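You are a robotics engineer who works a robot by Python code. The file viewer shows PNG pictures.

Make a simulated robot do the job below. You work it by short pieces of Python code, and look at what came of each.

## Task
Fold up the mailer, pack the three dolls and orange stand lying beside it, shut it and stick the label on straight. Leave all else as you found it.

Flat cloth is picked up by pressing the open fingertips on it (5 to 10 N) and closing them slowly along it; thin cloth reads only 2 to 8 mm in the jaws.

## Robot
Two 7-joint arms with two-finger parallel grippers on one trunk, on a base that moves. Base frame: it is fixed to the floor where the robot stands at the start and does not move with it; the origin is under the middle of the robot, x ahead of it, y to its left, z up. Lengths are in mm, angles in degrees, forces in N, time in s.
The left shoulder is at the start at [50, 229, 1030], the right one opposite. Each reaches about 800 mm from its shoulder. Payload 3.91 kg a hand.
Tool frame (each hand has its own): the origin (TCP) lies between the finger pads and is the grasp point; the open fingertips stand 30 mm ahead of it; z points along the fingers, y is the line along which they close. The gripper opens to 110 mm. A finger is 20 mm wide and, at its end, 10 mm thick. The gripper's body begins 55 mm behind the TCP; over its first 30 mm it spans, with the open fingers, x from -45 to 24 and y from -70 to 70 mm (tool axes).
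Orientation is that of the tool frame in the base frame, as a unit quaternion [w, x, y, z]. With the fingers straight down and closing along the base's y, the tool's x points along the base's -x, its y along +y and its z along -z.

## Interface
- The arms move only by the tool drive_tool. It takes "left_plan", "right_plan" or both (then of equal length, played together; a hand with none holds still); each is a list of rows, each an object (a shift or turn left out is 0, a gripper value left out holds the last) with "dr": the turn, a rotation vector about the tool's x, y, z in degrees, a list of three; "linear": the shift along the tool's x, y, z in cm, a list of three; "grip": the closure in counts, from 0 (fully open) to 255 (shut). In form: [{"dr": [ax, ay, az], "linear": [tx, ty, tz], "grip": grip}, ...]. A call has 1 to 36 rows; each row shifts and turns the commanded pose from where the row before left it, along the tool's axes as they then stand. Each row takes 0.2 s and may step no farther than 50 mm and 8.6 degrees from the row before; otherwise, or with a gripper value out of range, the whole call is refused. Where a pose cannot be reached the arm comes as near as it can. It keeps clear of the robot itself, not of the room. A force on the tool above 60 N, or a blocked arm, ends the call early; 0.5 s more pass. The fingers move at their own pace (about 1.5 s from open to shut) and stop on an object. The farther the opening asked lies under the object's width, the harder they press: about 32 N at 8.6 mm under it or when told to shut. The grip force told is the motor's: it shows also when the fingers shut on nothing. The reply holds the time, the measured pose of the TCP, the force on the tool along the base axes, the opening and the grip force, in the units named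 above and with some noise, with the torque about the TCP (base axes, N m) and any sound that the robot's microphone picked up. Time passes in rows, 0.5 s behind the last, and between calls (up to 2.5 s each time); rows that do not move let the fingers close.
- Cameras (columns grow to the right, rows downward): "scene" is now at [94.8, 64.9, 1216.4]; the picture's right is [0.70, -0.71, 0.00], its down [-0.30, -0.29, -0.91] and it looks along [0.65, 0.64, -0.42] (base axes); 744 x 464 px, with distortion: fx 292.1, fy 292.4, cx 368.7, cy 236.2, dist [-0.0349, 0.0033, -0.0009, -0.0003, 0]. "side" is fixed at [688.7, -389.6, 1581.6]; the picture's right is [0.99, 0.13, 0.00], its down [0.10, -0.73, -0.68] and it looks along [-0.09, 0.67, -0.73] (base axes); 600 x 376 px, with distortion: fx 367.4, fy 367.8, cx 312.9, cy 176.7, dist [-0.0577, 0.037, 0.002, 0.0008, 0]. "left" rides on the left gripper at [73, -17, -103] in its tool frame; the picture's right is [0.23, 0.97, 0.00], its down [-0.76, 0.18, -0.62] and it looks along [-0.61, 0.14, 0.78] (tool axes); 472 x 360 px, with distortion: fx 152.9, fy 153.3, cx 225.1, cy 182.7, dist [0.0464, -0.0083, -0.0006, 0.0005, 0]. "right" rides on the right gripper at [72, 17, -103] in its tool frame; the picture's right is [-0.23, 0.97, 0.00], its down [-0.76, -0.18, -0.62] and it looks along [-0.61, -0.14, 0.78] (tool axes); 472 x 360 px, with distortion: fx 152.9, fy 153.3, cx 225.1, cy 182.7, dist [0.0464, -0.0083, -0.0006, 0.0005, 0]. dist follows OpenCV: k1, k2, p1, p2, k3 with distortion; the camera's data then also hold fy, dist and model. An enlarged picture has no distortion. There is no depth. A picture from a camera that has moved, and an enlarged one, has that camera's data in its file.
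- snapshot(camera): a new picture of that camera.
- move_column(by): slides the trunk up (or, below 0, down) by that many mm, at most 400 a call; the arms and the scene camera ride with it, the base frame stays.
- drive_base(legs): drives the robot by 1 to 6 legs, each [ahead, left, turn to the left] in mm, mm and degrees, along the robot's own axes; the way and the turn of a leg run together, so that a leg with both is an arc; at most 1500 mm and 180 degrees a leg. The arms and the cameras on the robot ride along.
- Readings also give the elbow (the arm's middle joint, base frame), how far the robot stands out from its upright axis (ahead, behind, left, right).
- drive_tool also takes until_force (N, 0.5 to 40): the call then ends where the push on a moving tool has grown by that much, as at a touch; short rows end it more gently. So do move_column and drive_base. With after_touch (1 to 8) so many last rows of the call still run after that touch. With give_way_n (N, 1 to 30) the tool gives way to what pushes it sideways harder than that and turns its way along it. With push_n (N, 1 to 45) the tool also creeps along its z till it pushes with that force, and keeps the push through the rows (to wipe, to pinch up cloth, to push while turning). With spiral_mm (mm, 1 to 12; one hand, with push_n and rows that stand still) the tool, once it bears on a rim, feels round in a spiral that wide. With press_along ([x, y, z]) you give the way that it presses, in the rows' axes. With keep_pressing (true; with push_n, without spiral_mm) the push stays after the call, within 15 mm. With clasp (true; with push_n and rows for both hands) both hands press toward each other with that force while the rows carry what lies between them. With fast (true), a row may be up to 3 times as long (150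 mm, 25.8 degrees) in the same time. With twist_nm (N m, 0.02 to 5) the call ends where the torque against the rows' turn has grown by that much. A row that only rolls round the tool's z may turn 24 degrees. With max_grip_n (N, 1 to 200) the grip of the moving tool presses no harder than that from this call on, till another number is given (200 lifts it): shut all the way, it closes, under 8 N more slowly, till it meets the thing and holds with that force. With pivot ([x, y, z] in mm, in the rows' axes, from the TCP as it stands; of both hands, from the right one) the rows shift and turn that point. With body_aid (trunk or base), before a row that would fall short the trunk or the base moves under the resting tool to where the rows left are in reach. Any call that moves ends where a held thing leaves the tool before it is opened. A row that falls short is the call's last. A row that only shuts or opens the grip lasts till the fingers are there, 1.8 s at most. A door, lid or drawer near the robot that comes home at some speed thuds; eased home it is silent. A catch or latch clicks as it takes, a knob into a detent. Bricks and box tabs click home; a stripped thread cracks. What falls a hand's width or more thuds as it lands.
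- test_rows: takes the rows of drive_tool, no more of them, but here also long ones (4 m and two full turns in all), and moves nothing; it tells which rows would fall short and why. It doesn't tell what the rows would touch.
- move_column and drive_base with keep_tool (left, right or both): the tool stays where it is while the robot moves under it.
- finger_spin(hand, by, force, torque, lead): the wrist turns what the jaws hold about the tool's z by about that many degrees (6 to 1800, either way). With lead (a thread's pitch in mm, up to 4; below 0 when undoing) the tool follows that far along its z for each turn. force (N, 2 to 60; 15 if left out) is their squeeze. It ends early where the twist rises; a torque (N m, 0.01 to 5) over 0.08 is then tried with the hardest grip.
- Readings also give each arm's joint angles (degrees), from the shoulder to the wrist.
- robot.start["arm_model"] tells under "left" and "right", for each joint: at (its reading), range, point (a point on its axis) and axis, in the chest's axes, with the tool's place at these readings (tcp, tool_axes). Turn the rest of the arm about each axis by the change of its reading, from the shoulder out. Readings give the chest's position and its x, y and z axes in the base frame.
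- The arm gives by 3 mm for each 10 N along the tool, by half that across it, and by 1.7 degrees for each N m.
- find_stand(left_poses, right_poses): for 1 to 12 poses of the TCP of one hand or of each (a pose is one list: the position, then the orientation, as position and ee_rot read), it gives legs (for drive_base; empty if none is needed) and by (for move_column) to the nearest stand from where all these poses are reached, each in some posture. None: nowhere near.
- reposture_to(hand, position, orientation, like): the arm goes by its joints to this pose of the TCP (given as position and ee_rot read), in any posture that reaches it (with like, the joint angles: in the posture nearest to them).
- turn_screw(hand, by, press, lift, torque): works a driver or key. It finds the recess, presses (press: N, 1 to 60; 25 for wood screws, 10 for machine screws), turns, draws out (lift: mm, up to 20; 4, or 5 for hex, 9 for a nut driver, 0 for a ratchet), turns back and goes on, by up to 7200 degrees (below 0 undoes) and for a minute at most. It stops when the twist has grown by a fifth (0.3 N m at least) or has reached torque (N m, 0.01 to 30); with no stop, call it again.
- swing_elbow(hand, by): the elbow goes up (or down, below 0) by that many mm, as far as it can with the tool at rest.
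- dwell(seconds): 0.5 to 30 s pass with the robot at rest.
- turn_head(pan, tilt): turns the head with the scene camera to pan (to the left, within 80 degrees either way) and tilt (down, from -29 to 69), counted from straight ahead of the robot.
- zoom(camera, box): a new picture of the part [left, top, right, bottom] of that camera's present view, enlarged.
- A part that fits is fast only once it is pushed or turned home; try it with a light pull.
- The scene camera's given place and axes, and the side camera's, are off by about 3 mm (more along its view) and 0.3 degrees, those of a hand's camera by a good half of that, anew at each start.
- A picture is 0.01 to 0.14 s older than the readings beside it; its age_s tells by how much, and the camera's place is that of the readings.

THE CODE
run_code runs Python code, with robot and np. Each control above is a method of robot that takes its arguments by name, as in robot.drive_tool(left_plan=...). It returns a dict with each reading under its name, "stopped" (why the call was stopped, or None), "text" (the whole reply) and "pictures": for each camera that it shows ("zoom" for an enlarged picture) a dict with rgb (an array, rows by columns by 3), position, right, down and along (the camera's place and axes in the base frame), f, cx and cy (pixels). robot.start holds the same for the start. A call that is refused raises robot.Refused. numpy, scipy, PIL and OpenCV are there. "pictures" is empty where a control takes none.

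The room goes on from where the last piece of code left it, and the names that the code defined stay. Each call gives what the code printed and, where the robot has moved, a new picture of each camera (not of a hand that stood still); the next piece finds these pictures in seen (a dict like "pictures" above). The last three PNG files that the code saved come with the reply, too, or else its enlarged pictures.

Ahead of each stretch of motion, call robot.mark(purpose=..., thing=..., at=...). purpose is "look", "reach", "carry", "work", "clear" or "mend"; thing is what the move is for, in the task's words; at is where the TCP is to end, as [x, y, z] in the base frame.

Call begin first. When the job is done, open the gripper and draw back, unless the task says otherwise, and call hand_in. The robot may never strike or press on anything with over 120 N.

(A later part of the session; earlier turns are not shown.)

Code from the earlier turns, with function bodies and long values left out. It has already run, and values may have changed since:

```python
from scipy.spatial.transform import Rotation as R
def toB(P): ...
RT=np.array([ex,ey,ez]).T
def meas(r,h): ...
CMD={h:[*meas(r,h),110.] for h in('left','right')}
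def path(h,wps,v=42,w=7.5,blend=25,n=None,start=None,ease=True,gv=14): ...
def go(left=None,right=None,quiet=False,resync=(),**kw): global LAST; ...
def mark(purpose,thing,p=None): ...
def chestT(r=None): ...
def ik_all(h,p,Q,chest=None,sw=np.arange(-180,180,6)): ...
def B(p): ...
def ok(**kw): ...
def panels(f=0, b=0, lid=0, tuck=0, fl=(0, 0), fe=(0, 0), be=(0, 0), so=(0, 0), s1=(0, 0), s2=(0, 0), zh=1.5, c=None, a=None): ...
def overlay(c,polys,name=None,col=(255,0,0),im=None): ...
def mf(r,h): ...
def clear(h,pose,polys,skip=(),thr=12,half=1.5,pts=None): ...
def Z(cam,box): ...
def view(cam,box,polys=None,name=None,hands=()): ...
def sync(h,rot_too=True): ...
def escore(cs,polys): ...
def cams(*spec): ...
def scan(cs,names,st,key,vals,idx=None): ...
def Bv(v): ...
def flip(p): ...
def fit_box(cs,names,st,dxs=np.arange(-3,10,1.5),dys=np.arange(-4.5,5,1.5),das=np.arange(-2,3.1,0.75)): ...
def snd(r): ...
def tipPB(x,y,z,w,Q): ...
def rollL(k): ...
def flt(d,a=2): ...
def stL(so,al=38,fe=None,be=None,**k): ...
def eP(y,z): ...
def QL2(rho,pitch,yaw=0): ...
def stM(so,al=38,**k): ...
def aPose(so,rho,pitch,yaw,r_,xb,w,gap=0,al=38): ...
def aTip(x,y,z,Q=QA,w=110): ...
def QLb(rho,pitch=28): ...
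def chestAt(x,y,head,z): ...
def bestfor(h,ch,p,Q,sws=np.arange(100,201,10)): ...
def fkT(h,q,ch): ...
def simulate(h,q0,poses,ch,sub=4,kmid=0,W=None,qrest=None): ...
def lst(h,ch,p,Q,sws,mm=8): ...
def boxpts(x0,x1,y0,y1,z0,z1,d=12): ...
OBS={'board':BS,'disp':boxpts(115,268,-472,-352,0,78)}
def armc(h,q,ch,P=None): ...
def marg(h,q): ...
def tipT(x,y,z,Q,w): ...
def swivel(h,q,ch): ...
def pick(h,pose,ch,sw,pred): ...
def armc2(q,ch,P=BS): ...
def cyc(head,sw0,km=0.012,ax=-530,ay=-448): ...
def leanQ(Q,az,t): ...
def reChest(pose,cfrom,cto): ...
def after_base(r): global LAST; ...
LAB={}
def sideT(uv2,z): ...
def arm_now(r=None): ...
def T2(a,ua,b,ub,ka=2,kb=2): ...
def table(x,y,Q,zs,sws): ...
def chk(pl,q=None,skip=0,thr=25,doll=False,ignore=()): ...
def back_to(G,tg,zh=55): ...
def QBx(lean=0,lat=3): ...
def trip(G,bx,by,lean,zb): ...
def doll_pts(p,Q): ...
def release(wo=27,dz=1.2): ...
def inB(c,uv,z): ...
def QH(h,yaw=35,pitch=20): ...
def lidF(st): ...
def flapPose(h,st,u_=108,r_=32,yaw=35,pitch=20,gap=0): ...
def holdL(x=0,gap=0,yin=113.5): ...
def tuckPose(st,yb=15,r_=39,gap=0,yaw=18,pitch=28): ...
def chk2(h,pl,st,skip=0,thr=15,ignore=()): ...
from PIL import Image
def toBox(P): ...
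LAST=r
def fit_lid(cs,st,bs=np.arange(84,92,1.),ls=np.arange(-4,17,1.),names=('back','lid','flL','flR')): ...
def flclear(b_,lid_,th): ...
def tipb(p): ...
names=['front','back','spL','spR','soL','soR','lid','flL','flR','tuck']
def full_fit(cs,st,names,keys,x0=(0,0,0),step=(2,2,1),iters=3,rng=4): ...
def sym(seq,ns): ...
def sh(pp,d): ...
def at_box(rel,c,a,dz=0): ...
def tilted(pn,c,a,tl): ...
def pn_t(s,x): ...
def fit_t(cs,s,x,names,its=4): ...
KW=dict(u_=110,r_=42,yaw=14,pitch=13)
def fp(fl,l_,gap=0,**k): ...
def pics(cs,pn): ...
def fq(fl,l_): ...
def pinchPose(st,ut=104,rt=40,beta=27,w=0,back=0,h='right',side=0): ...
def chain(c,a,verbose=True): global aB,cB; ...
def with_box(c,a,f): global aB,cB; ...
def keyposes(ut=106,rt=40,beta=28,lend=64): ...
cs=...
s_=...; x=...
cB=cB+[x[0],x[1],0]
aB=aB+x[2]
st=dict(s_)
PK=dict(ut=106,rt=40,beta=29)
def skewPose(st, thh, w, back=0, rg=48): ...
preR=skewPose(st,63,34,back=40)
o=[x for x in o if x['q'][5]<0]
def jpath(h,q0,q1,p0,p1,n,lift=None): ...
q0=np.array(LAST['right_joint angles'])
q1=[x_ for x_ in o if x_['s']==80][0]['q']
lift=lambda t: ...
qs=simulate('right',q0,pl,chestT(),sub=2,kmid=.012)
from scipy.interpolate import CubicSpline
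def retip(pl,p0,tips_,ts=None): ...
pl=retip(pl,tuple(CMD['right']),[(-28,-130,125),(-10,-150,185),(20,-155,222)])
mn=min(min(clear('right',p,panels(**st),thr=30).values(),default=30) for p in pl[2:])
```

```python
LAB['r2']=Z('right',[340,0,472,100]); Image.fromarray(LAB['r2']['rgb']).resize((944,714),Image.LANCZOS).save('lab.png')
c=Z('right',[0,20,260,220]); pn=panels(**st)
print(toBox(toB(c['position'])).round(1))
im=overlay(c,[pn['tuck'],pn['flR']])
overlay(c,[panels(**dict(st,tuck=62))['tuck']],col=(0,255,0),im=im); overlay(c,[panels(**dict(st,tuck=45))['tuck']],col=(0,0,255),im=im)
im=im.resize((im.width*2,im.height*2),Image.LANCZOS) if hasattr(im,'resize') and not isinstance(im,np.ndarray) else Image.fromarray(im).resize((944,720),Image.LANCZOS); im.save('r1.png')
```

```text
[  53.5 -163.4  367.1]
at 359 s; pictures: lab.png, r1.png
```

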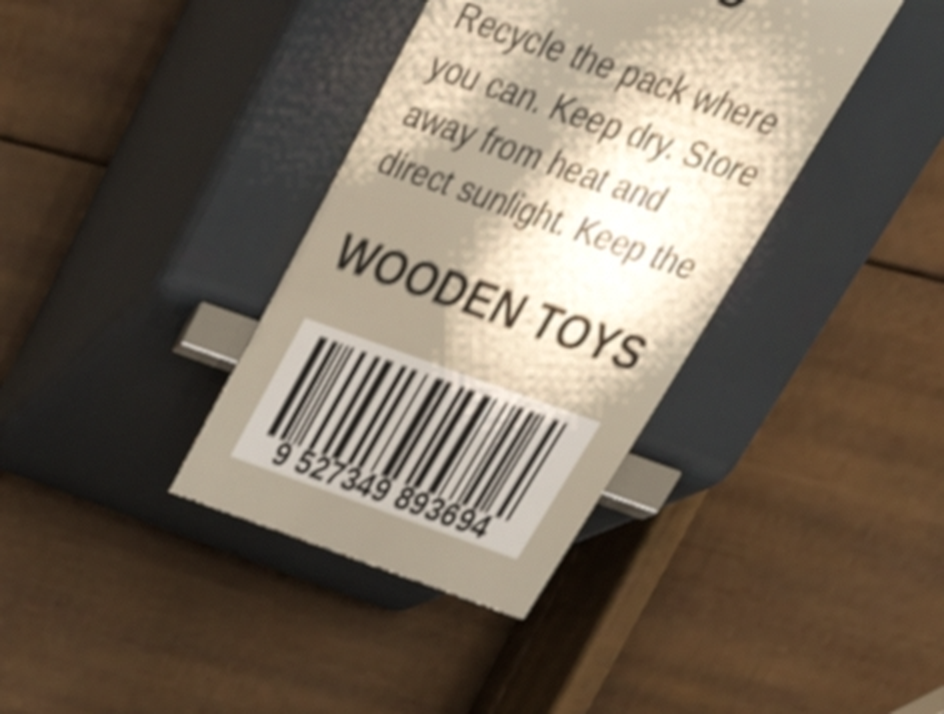

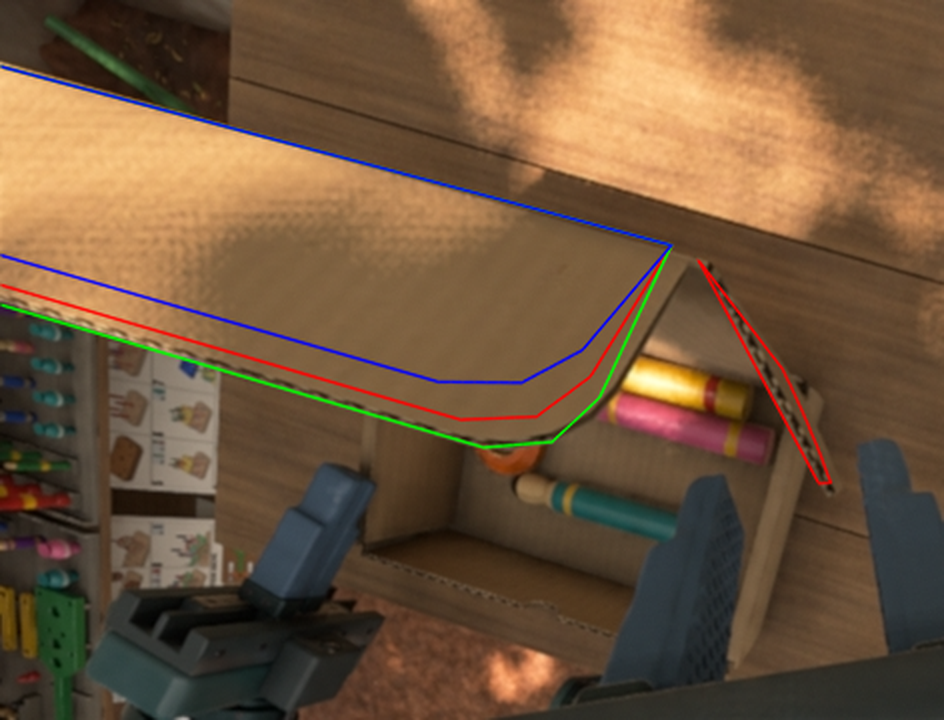

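```python
st['tuck']=60
g0=pinchPose(dict(st,fl=(49,63)),w=34,**PK)
mid=skewPose(st,63,34,back=14); mid=(mid[0]*.7+.3*pinchPose(dict(st,fl=(49,63)),w=34,back=14,**PK)[0],mid[1],34)
pl=path('right',[mid,g0],v=13,blend=8); pl+=[(g0[0],g0[1],0)]
chk2('right',pl[:-1],st,thr=14)
if ok(right=pl):
    mark('reach','mailer lid right side flap',g0[0])
    r=go(right=pl+[pl[-1]]*2,max_grip_n=200); snd(r)
    st['fl']=(49,63); pn=panels(**st)
    c=view('right',[110,40,350,230],[pn[k] for k in('flR','lid','tuck','spR')],'r1.png',hands=('right',))
    c2=view('scene',[255,140,455,270],[pn[k] for k in names],'sc.png')
```

```text
right 5 margin 26 [  80.   39.  -85.  102.   68.  -67. -145.] {'f+:flR': (-1.7, 4), 'F+:flR': (2.7, 4)}
test 6 rows, step 1 : every row is in reach
t 361.3 stopped: None
 left: p [-141.9   46.6   88.2] -cmd [-0.8 -0.4  1.3] rot err [-0.4 -0.   0.1] F [-1.   0.5  4.6] T [-0.02 -0.06  0.02] w 0.0 gf 25.3 q [18, 48, -74, 118, -53, -58, 8] elb [-413.  362.  211.]
 right: p [ -41.3 -203.   207.6] -cmd [-0.5  0.2 -0.2] rot err [-0.4  0.2  0.2] F [ 1.3 -2.3 -1.3] T [-0.14 -0.16 -0.04] w 2.1 gf 32.0 q [81, 39, -86, 102, 68, -66, -144] elb [-281. -501.  381.]
  | left_mean force: [-1.62, 0.72, 4.19]
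  | right_mean force: [1.23, -1.73, 0.06]
  | right joints allow a turn about the tool's z of: [360.0, -30.0]
  | stops so far: 1
at 361 s; pictures: scene, right, side, r1.png, sc.png
```

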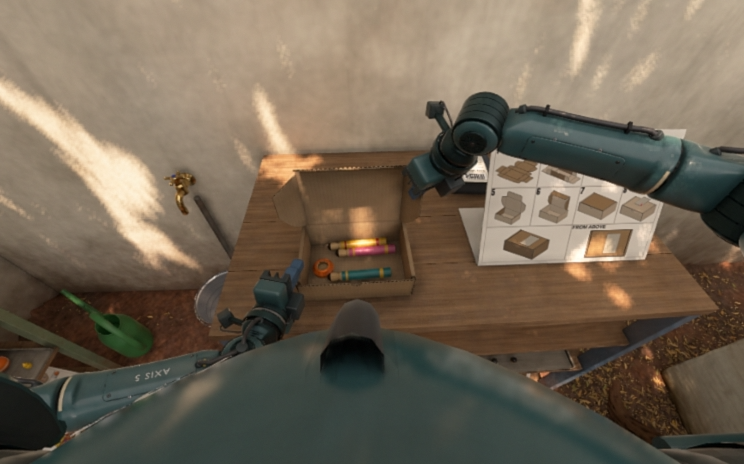

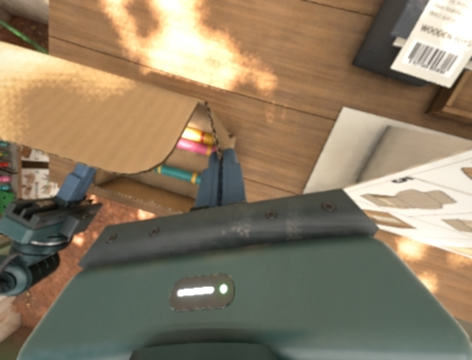

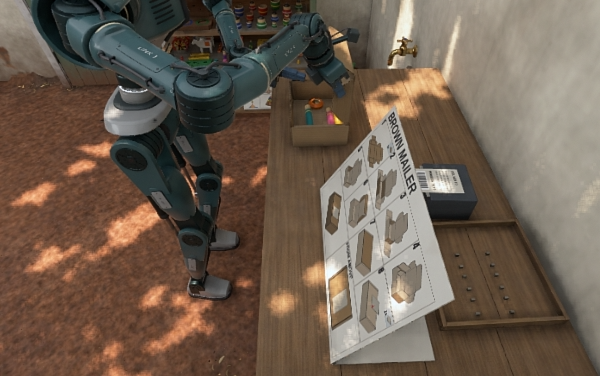

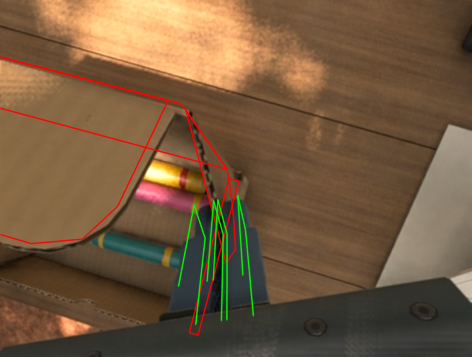

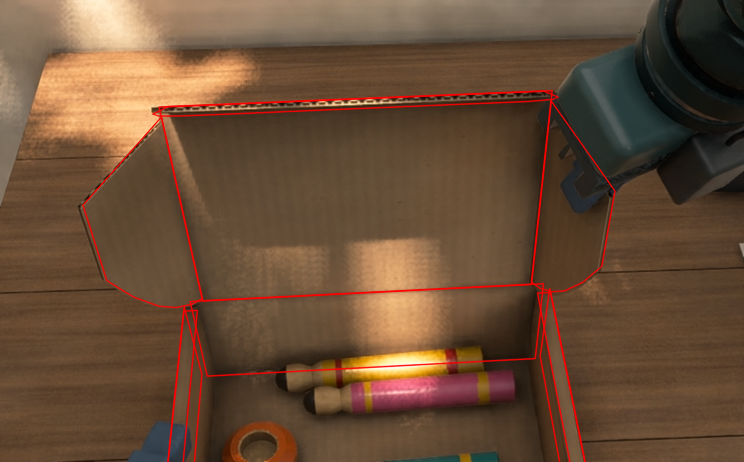

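```python
cs=cams(('right',[0,20,260,220]),('left',[40,40,380,300]),('scene',[255,140,455,270]),('side',[290,10,370,100]))
scan(cs,['lid','flL','tuck'],st,'lid',np.arange(0,6,.5)); st['lid']=min(max(st['lid'],2),3)
def flapF(st,h='right'): p=pinchPose(st,ut=0,rt=0,beta=0,h=h); return p[0],p[1]
f0=flapF(st); REL=(f0[1].T@(CMD['right'][0]-f0[0]),f0[1].T@CMD['right'][1])
def pinchAt(th,l_,w=0,dz=0):
    f=flapF(dict(st,fl=(th,th),lid=l_)); return (f[0]+f[1]@REL[0]+[0,0,dz],f[1]@REL[1],w)
sync('left',False); CMD['left'][2]=1.
KW.update(u_=108,r_=40)
def lf(th,l_,gap=0): return flapPose('left',dict(st,fl=(th,th),lid=l_),gap=gap,**KW)
l0=st['lid']
appr=path('left',[(CMD['left'][0]+Bv([0,6,22]),CMD['left'][1],1),tipPB(8,160,165,1,CMD['left'][1]),lf(49,l0,14),lf(49,l0,1)],v=26,blend=25)
chk2('left',appr,st,skip=2,thr=9)
S=[(63,l0,-1),(74,l0+1,-1.5),(84,l0+3,-1.5),(92,l0+6,-2),(97,14,-2),(97,20,-2),(97,25,-2),(97,28,-2)]
plL=appr+[lf(55,l0,-.5)]+[lf(t,l_,g) for t,l_,g in S]
plR=[tuple(CMD['right'])]*(len(appr)+1)+[pinchAt(t,l_,dz=-min(1.2,.15*(l_-l0))) for t,l_,g in S]
print([round(np.degrees(R.from_matrix(a[1].T@b[1]).magnitude()),1) for a,b in zip(plR,plR[1:])][-8:])
```

```text
lid None best 2.0 score 139.3 median 111.4
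left 8 margin 17 [ 33.  56. -64. 122. -25. -50.  -5.] {'f+:flL': (1.0, 7), 'f-:flL': (1.1, 7), 'F+:flL': (2.1, 7), 'F-:flL': (3.9, 7)}
[np.float64(0.0), np.float64(11.0), np.float64(10.2), np.float64(8.5), np.float64(7.8), np.float64(6.0), np.float64(5.0), np.float64(3.0)]
at 361 s; pictures: 794_zoom.png, 795_zoom.png, 796_zoom.png
```

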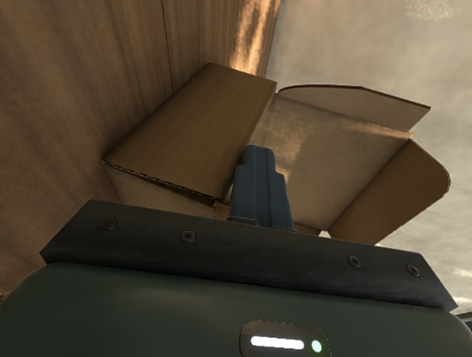

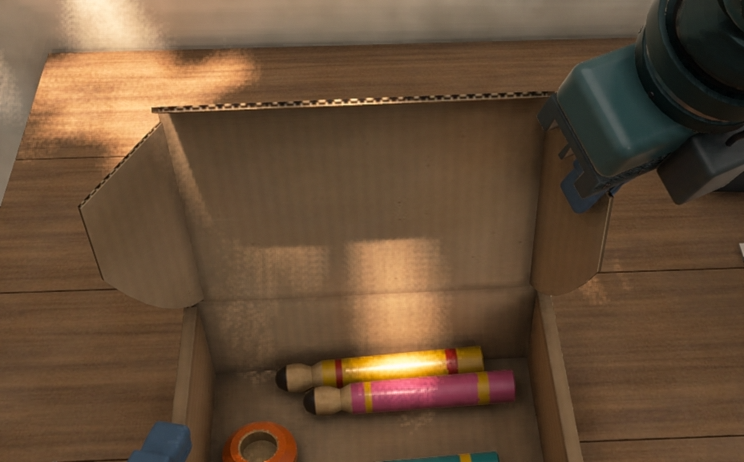

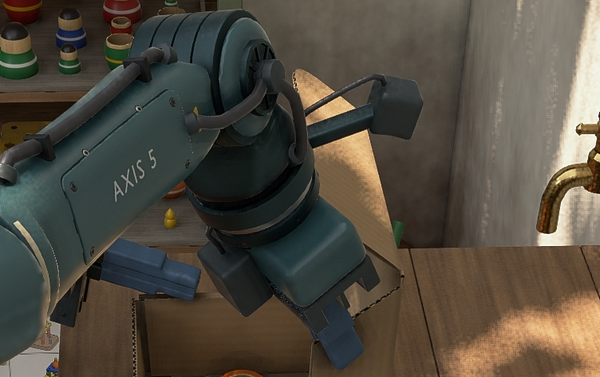

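```python
S=[(61,l0,-1),(67,l0,-1.5),(73,l0+1,-1.5),(79,l0+2,-1.5),(85,l0+3,-1.5),(90,l0+5,-2),(94,10,-2),(97,14,-2),(97,19,-2),(97,24,-2),(97,28,-2),(97,30,-2)]
plL=appr+[lf(55,l0,-.5)]+[lf(t,l_,g) for t,l_,g in S]
plR=[tuple(CMD['right'])]*(len(appr)+1)+[pinchAt(max(t,63),l_,dz=-min(1.2,.15*(l_-l0))) for t,l_,g in S]
qs=simulate('right',LAST['right_joint angles'],plR[-12:]+[pinchAt(97,l_) for l_ in range(34,66,5)],chestT(),sub=2,kmid=.012); print([round(marg('right',q)) for q in qs],qs[-1].round())
def hingeM(r):
    o,u,n,yv=lidF(st); out=[]
    for h in('left','right'):
        F=mf(r,h) if h+'_mean force' in r else RT.T@np.array(r[h+'_force']); T=RT.T@np.array(r[h+'_ft_torque'])
        out.append(round(float((np.cross((meas(r,h)[0]-o)/1000,F)+T)@yv),3))
    return out
if ok(left=plL,right=plR):
    mark('work','mailer lid side flaps',plR[-1][0])
    r=go(left=plL+[plL[-1]]*3,right=plR+[plR[-1]]*3); snd(r); print('hinge moment',hingeM(r))
    cs=cams(('side',[270,20,370,160]),('left',[40,40,380,300]),('right',[80,20,420,280]),('scene',[255,170,455,300]),('scene',[275,205,435,315]))
    f4=fit_box(cs,['front','spL','spR','soL','soR'],st,dxs=np.arange(-24,10,3),dys=np.arange(-9,10,3),das=np.arange(-6,6.1,1.5)); print(f4)
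    s_,x=full_fit(cs,dict(st,lid=30,fl=(97,97)),names,[('lid',None,1),('fl',0,2),('tuck',None,1)],x0=tuple(f4[0][1:]),step=(1,1,.5),iters=2)
    pics(cs,panels(**s_,c=cB+[x[0],x[1],0],a=aB+x[2]))
```

```text
[27, 33, 39, 38, 37, 34, 32, 29, 27, 24, 23, 22, 22, 22, 22, 21, 20, 18, 17] [  52.   25. -116.  105.  -44.  -98.  -59.]
test 21 rows, step 1 : every row is in reach
t 366.4 stopped: None
 left: p [-112.2   48.   160.3] -cmd [-0.1  1.5  0.4] rot err [-0.   0.1  0.1] F [-0.1  1.5  0. ] T [ 0.03 -0.02  0.03] w 0.0 gf 25.1 q [28, 50, -72, 127, -36, -62, -3] elb [-384.  373.  237.]
 right: p [-105.7 -173.8  168.5] -cmd [-1.1 -0.2  0.3] rot err [-0.4  0.2 -0.2] F [-0.3 -3.5  3.3] T [-0.13 -0.01 -0.17] w 2.1 gf 31.6 q [72, 31, -101, 122, 11, -89, -77] elb [-271. -463.  331.]
  | left_mean force: [-0.63, 2.15, -0.01]
  | right_mean force: [0.86, -2.51, 2.88]
  | left joints allow a turn about the tool's z of: [210.0, -250.0]
  | right joints allow a turn about the tool's z of: [240.0, -140.0]
  | stops so far: 1
hinge moment [-0.034, 0.337]
[[213.    6.   -3.   -1.5]
 [209.4   6.    9.    0. ]
 [205.8   6.    0.   -1.5]
 [205.6   3.    9.    0. ]]
424.7 [np.float64(5.0), np.float64(-2.0), np.float64(-0.5)] {'b': 86, 'lid': 30.0, 'tuck': 59.0, 'fl': (89.0, 97)}
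441.3 [np.float64(5.0), np.float64(-2.5), np.float64(-0.5)] {'b': 86, 'lid': 31.5, 'tuck': 60.5, 'fl': (93.0, 97)}
at 366 s; pictures: scene, right, left, side, s1.png, sc.png, h.png
```

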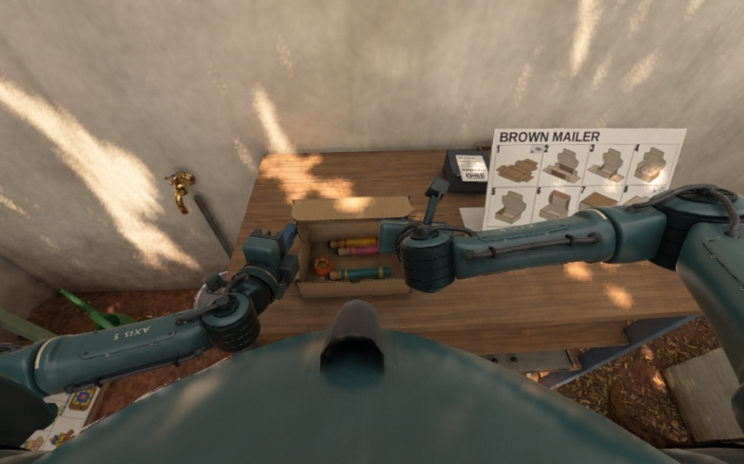

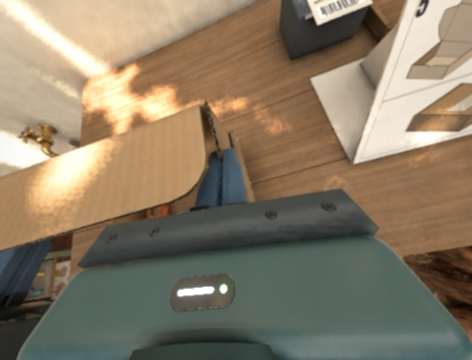

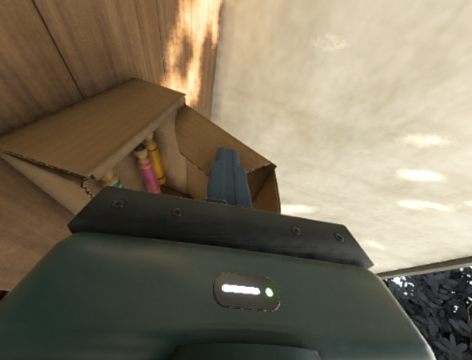

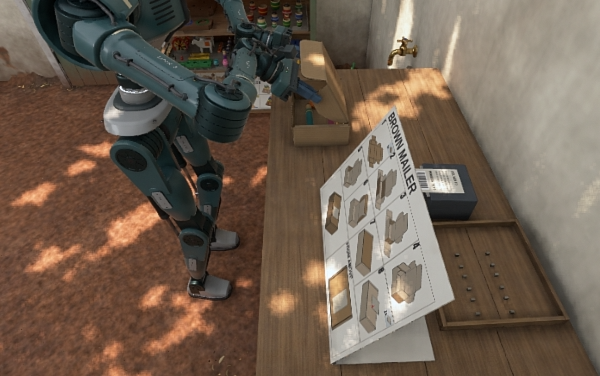

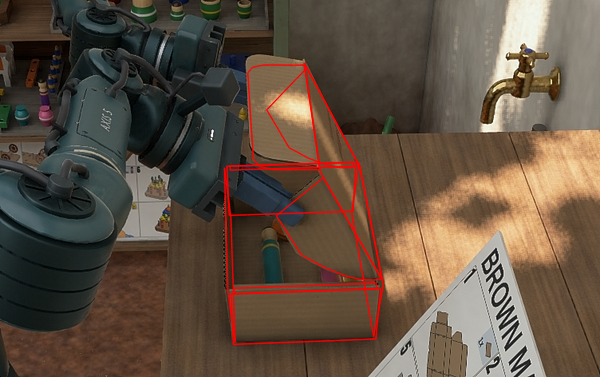

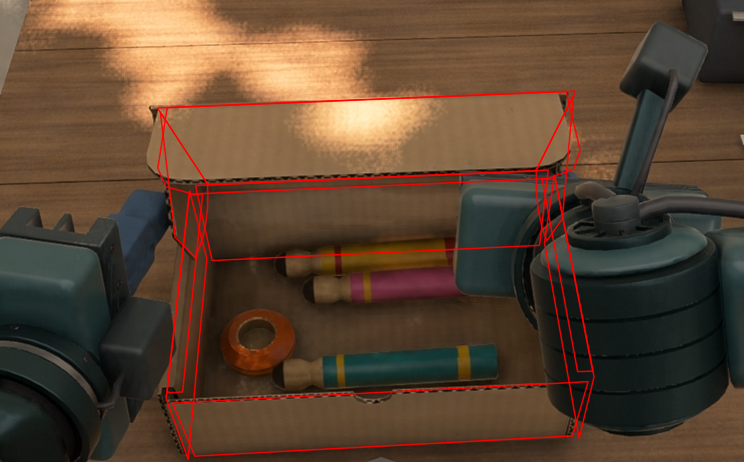

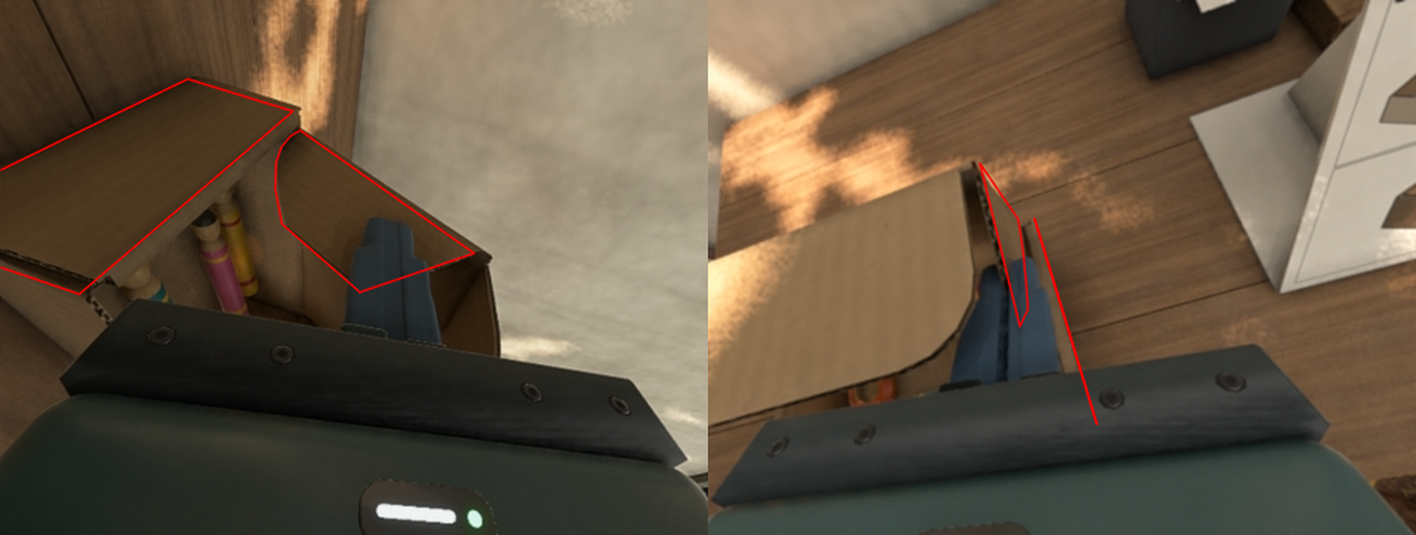

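```python
s_,x=full_fit(cs,dict(st,lid=31,fl=(97,97)),names,[('lid',None,.5),('fl',0,1.5),('fl',1,1),('tuck',None,1)],x0=(4,2,0),step=(.7,.7,.3),iters=3)
pn=panels(**s_,c=cB+[x[0],x[1],0],a=aB+x[2])
c1=Z('scene',[275,195,335,275]); c2=Z('right',[180,85,280,215]); c3=Z('left',[130,75,290,215])
ims=[]
for c,ks in((c1,('flL','spL')),(c2,('flR','spR')),(c3,('flL','spL'))):
    im=np.concatenate([c['rgb'],np.array(overlay(c,[pn[k] for k in ks]))[...,:3]],1); ims.append(im)
for k,im in enumerate(ims): Image.fromarray(im).resize((int(im.shape[1]*1.3),int(im.shape[0]*1.3)),Image.LANCZOS).save(f'z{k}.png')
```

```text
448.5 [4.0, 2.0, -0.6] {'b': 86, 'lid': 31.0, 'tuck': 56.0, 'fl': (97.0, 96.0)}
457.2 [4.0, 2.0, -0.8999999999999999] {'b': 86, 'lid': 31.25, 'tuck': 55.0, 'fl': (97.0, 95.0)}
458.7 [4.0, 2.0, -1.0499999999999998] {'b': 86, 'lid': 31.25, 'tuck': 55.0, 'fl': (97.0, 95.5)}
at 366 s; pictures: z0.png, z1.png, z2.png
```

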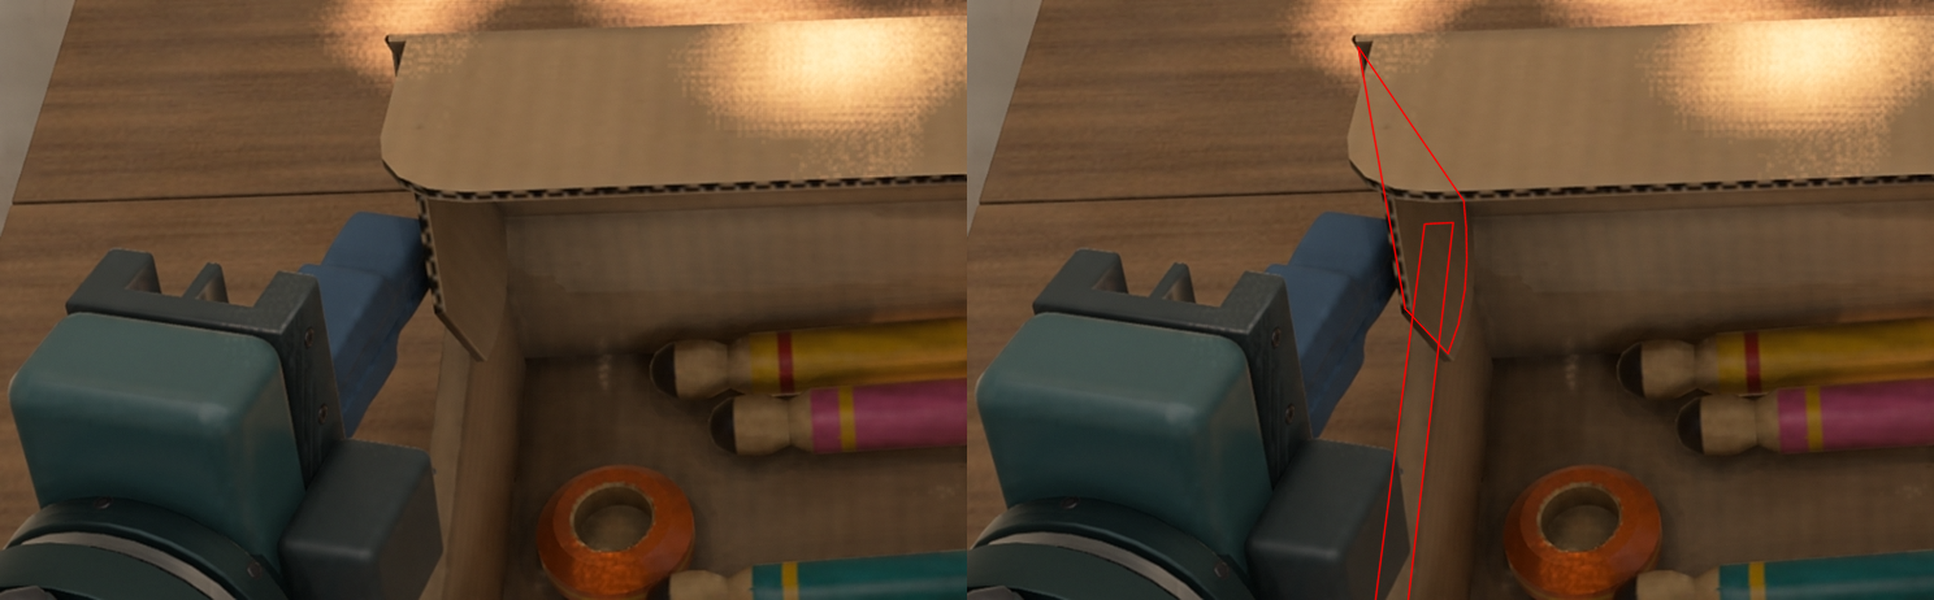

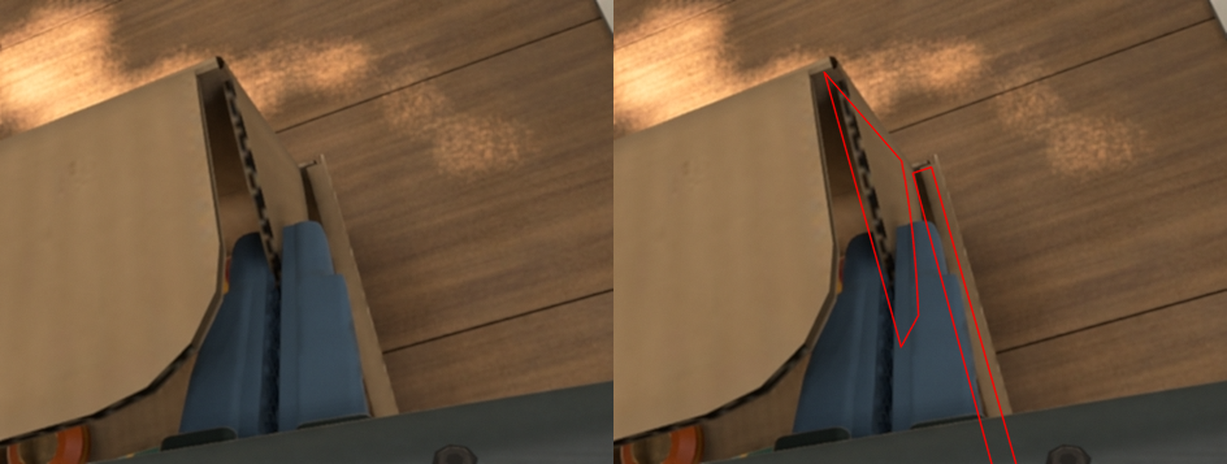

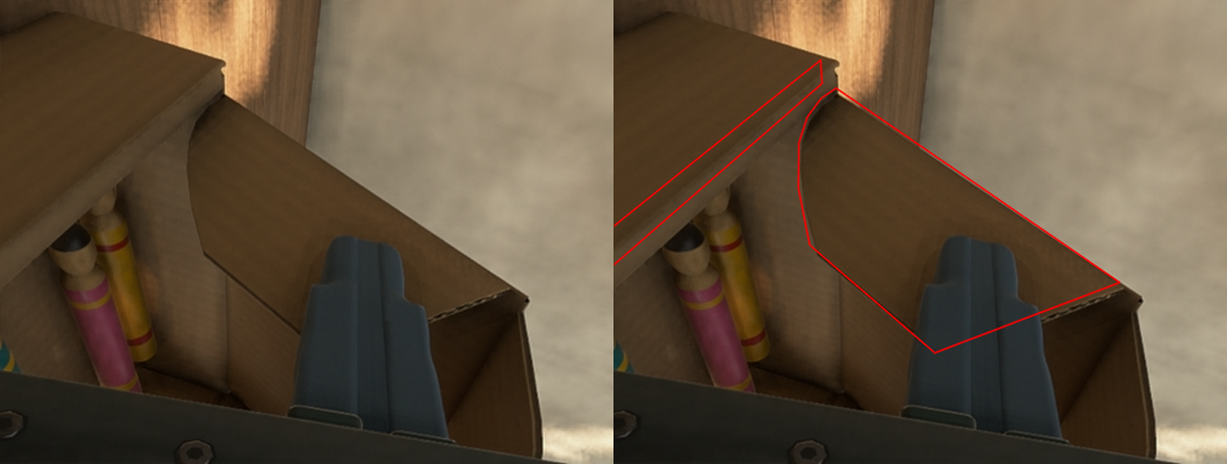

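```python
cB=cB+[4,1.5,0]; aB=aB-0.7; st=dict(s_,lid=31.,fl=(97,96.5),tuck=59); print(cB,aB)
def about_hinge(p,dl,rigid=True):
    o,u,n,yv=lidF(st); M=R.from_rotvec(-yv*np.radians(dl)).as_matrix()
    if rigid: return (o+M@(p[0]-o),M@p[1],p[2])
    tip=p[0]+30*p[1][:,2]; return (o+M@(tip-o)-30*p[1][:,2],p[1],p[2])
L0,R0=tuple(CMD['left']),tuple(CMD['right'])
dls=[2,6,10.5,15,19.5,24,28,31.5,33]
plL=[about_hinge(L0,d,False) for d in dls]; plR=[about_hinge(R0,d) for d in dls]
pe=panels(**dict(st,lid=64))
print(tipb(plL[-1]),tipb(plR[-1])); print(clear('left',plL[-1],pe,thr=12)); print(clear('right',(*plR[-1][:2],3),pe,thr=12,pts=OBS))
if ok(left=plL,right=plR):
    mark('work','mailer lid',plR[-1][0])
    r=go(left=plL+[plL[-1]]*4,right=plR+[plR[-1]]*4); snd(r); st['lid']=64.; print('hinge moment',hingeM(r))
    cs=cams(('side',[270,50,370,160]),('left',[40,40,380,300]),('right',[80,20,420,280]),('scene',[255,190,455,320]),('scene',[275,205,435,315]))
    s_,x=full_fit(cs,st,['front','soL','soR','spL','spR','lid','tuck','flL'],[('lid',None,1),('fl',0,1.5),('tuck',None,1.5)],x0=(0,0,0),step=(1.5,1,.5),iters=3)
    pics(cs,panels(**s_,c=cB+[x[0],x[1],0],a=aB+x[2]))
```

```text
[-77.5 -70.5   0. ] 0.4500000000000004
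[-34.7 110.6  93.5] [ -32.  -104.3   92.4]
{'F+:tuck': 9.2, 'f-:feL': 11.2, 'f+:flL': -3.1, 'f-:flL': -1.3, 'F+:flL': 9.4, 'F-:flL': 10.6, 'f-:soL': 9.8, 'F-:soL': 11.0, 'f-:spL': 9.7, 'F-:spL': 10.9, 'f-:inL': 9.6, 'F-:inL': 10.8}
{'F+:front': 8.6, 'F-:front': 10.3, 'F-:tuck': 8.1, 'body:tuck': 8.4, 'f+:feR': 9.2, 'F+:feR': 9.4, 'f+:flR': 1.7, 'f-:flR': -1.8, 'F+:flR': 4.2, 'F-:flR': 3.1, 'f+:soR': 8.8, 'F+:soR': 7.6, 'f+:spR': 7.7, 'f-:spR': 11.9, 'F+:spR': 7.6, 'f+:inR': 7.9, 'f-:inR': 11.9, 'F+:inR': 8.0}
test 9 rows, step 1 : every row is in reach
t 369.1 stopped: None
 left: p [-141.8   47.9  100.3] -cmd [-0.2  1.6  0. ] rot err [-0.   0.1  0.1] F [-0.2  1.5 -0.2] T [0.03 0.01 0.02] w 0.0 gf 24.3 q [20, 49, -75, 121, -50, -60, 5] elb [-407.  366.  215.]
 right: p [-139.3 -174.5   94.1] -cmd [-0.7 -0.5  0.4] rot err [-0.3  0.8 -0.1] F [ 1.9 -1.1  2.8] T [-0.15 -0.19 -0.21] w 2.1 gf 31.7 q [54, 24, -118, 106, -42, -100, -58] elb [-302. -427.  243.]
  | left_mean force: [-1.23, 1.89, -0.4]
  | right_mean force: [2.6, -1.81, 2.98]
  | left joints allow a turn about the tool's z of: [210.0, -260.0]
  | right joints allow a turn about the tool's z of: [250.0, -140.0]
  | stops so far: 1
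hinge moment [-0.067, 0.287]
307.2 [-1.5, 0, -0.5] {'b': 86, 'lid': 64.0, 'tuck': 53.0, 'fl': (91.0, 96.5)}
312.4 [-1.5, 0.0, -0.25] {'b': 86, 'lid': 64.5, 'tuck': 50.75, 'fl': (91.0, 96.5)}
319.5 [-0.75, 0.0, -0.5] {'b': 86, 'lid': 64.5, 'tuck': 49.25, 'fl': (88.75, 96.5)}
at 369 s; pictures: scene, right, left, side, s1.png, sc.png, h.png
```

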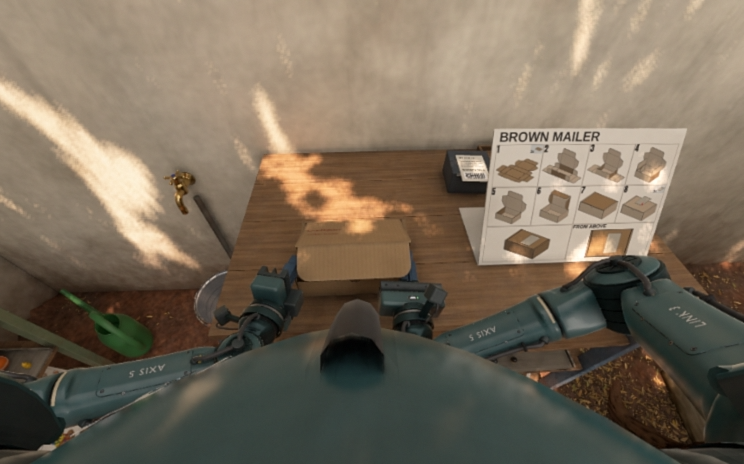

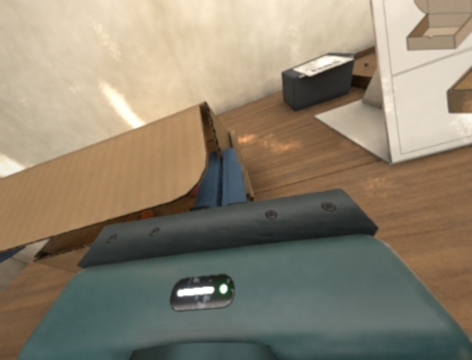

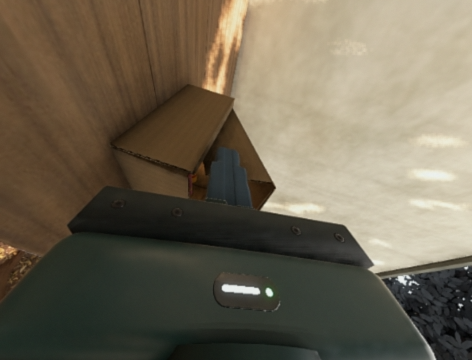

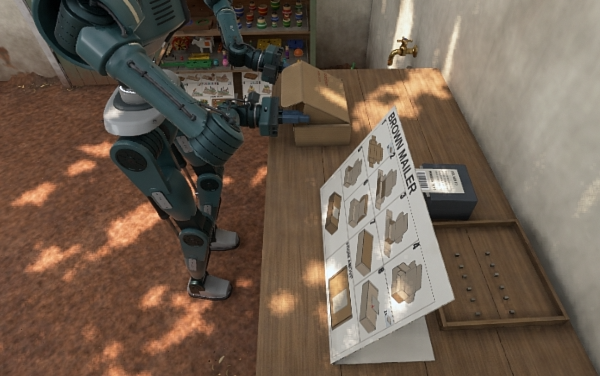

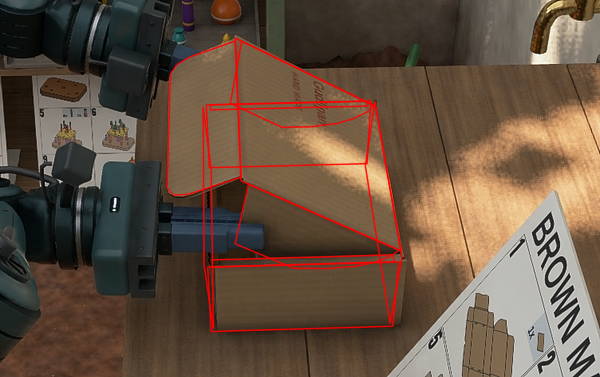

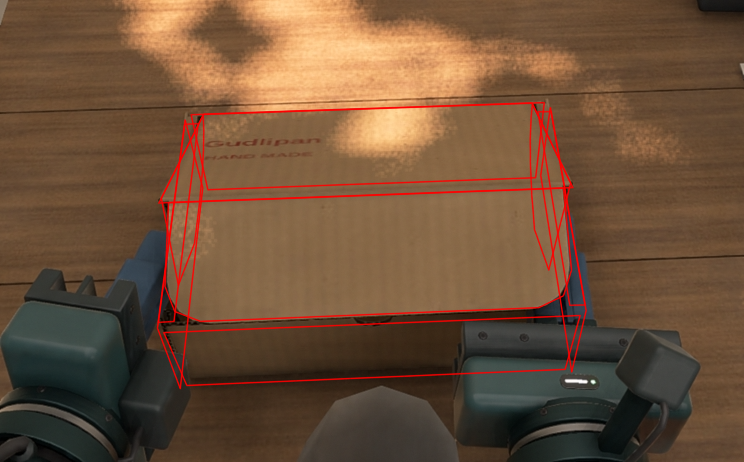

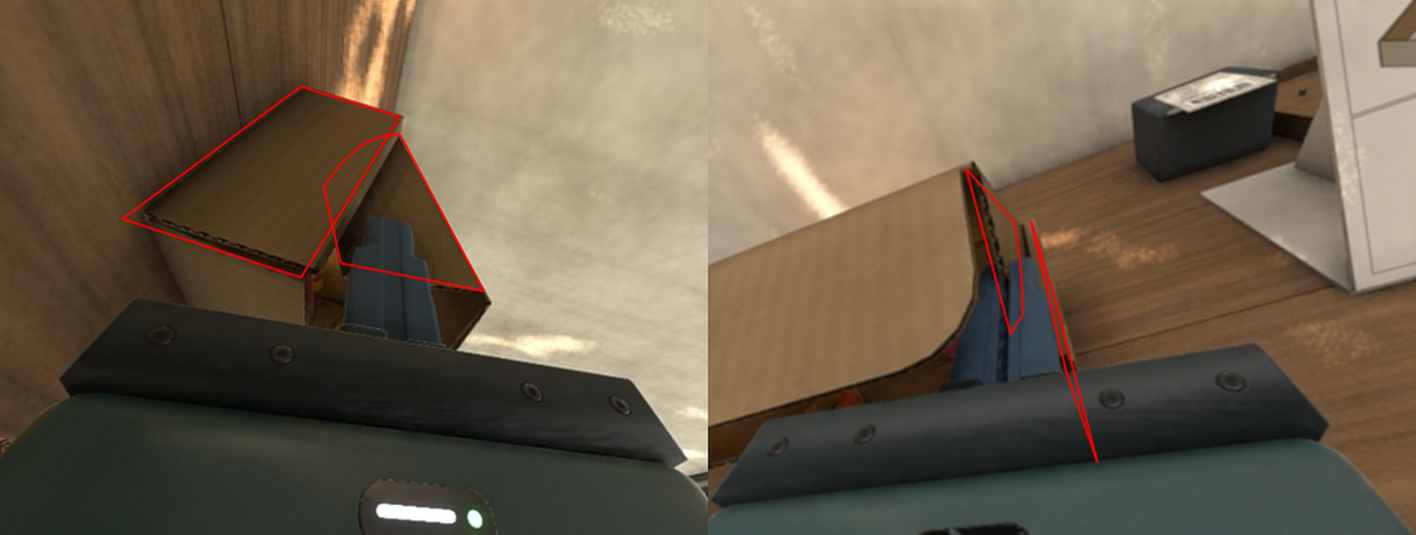

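```python
s_,x=fit_t(cs,dict(st,b=90,lid=60,tuck=56,fl=(97,96.5)),(5,0,-.3,0),['front','soL','soR','spL','spR','lid','tuck'],its=4)
pn=pn_t(s_,x)
pics(cs,pn)
```

```text
317.9 [ 4.   0.  -0.3  0.7] {'b': 91.0, 'lid': 60.0, 'tuck': 48.0, 'fl': (85.0, 84.5)}
321.7 [ 4.   0.  -0.3  0.7] {'b': 91.0, 'lid': 60.0, 'tuck': 50.0, 'fl': (73.0, 72.5)}
327.2 [ 4.5  0.  -0.3  0.4] {'b': 91.0, 'lid': 60.0, 'tuck': 49.0, 'fl': (67.0, 66.5)}
329.1 [ 4.5  0.  -0.3  0.4] {'b': 91.0, 'lid': 60.0, 'tuck': 47.0, 'fl': (61.0, 60.5)}
at 369 s; pictures: s1.png, sc.png, h.png
```

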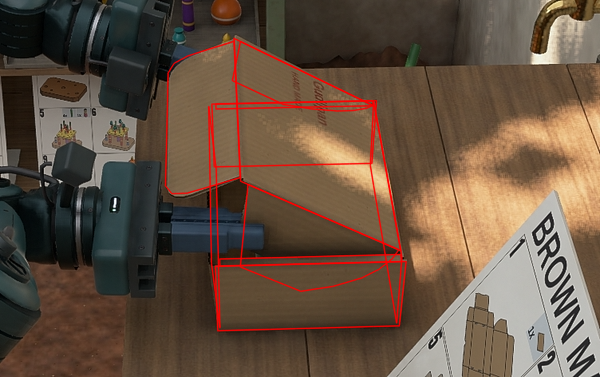

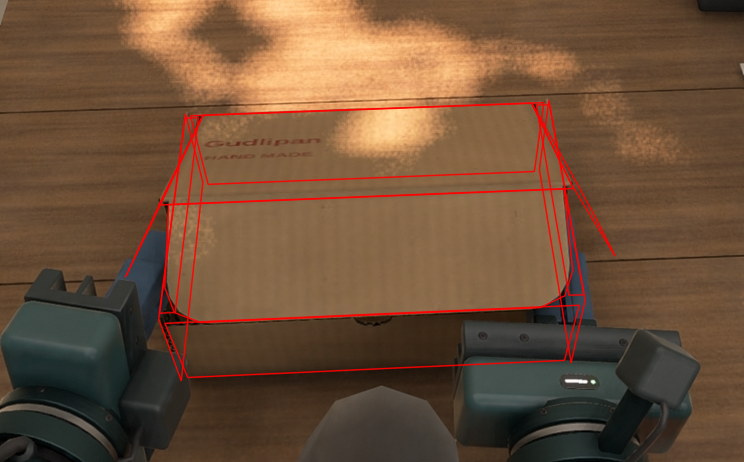

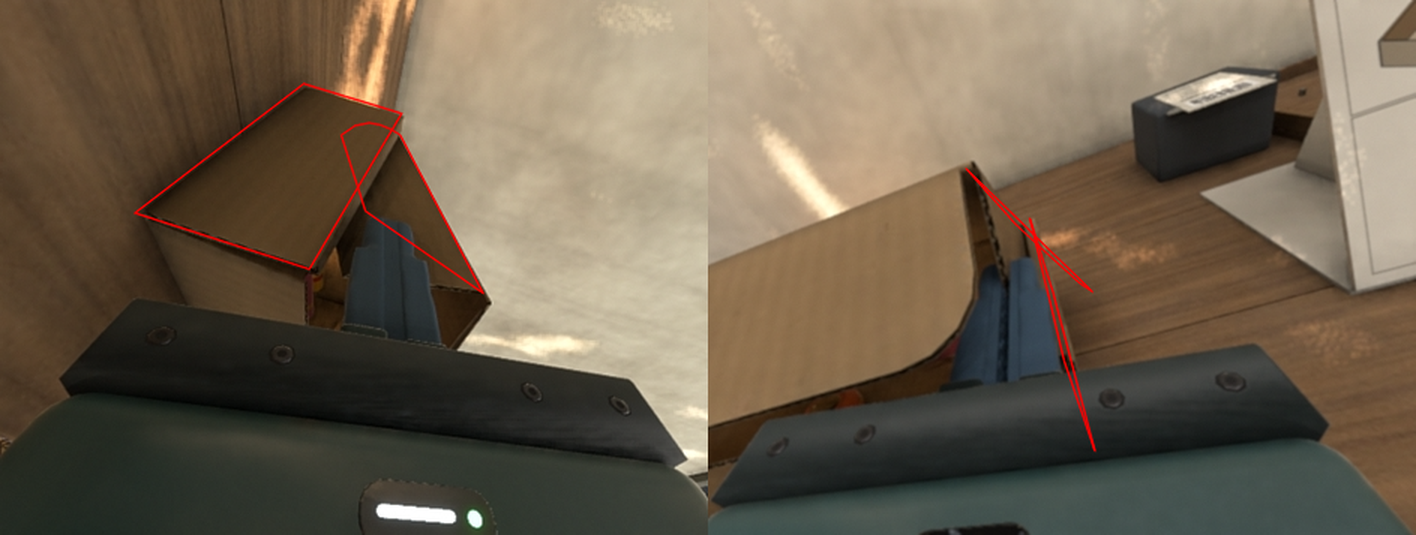

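```python
cB=cB+[4.5,0,0]; aB=aB-0.3; st=dict(st,b=90.5,lid=60,tuck=53,fl=(97,96.5)); print(cB,aB)
cs2=cams(('side',[275,55,345,125]),('left',[170,110,330,250]),('right',[0,80,260,260]),('scene',[285,225,425,305]))
def fit_line(cs,x0,z0,ys=(-80,80),rng=7,step=.7,top=3):
    res=[(escore(cs,[[B([x0+i,ys[0],z0+j]),B([x0+i,ys[1],z0+j])]]),x0+i,z0+j) for i in np.arange(-rng,rng+.1,step) for j in np.arange(-rng,rng+.1,step)]
    res.sort(reverse=True); return np.round(res[:top],1).tolist()
pn=panels(**st); T=toBox(pn['tuck']); print('model crease',T[0].round(1),'edge',T[3].round(1))
print('edge',fit_line(cs2,T[3][0],T[3][2])); print('crease',fit_line(cs2,T[0][0],T[0][2],rng=5))
for k,c in enumerate(cs2[:3]): 
    im=np.array(overlay(c[0],[pn['tuck'],pn['front']]))[...,:3]; Image.fromarray(im).resize((im.shape[1]*2,im.shape[0]*2),Image.LANCZOS).save(f'z{k}.png')
```

```text
[-73.  -70.5   0. ] 0.1500000000000004
model crease [ -54.5 -102.3  147.1] edge [-111.8  -84.   122.1]
edge [[13.1, -113.2, 124.2], [13.0, -113.2, 124.9], [13.0, -113.2, 122.1]]
crease [[12.3, -53.2, 145.6], [12.3, -49.7, 145.6], [12.0, -53.2, 146.3]]
at 369 s; pictures: z0.png, z1.png, z2.png
```

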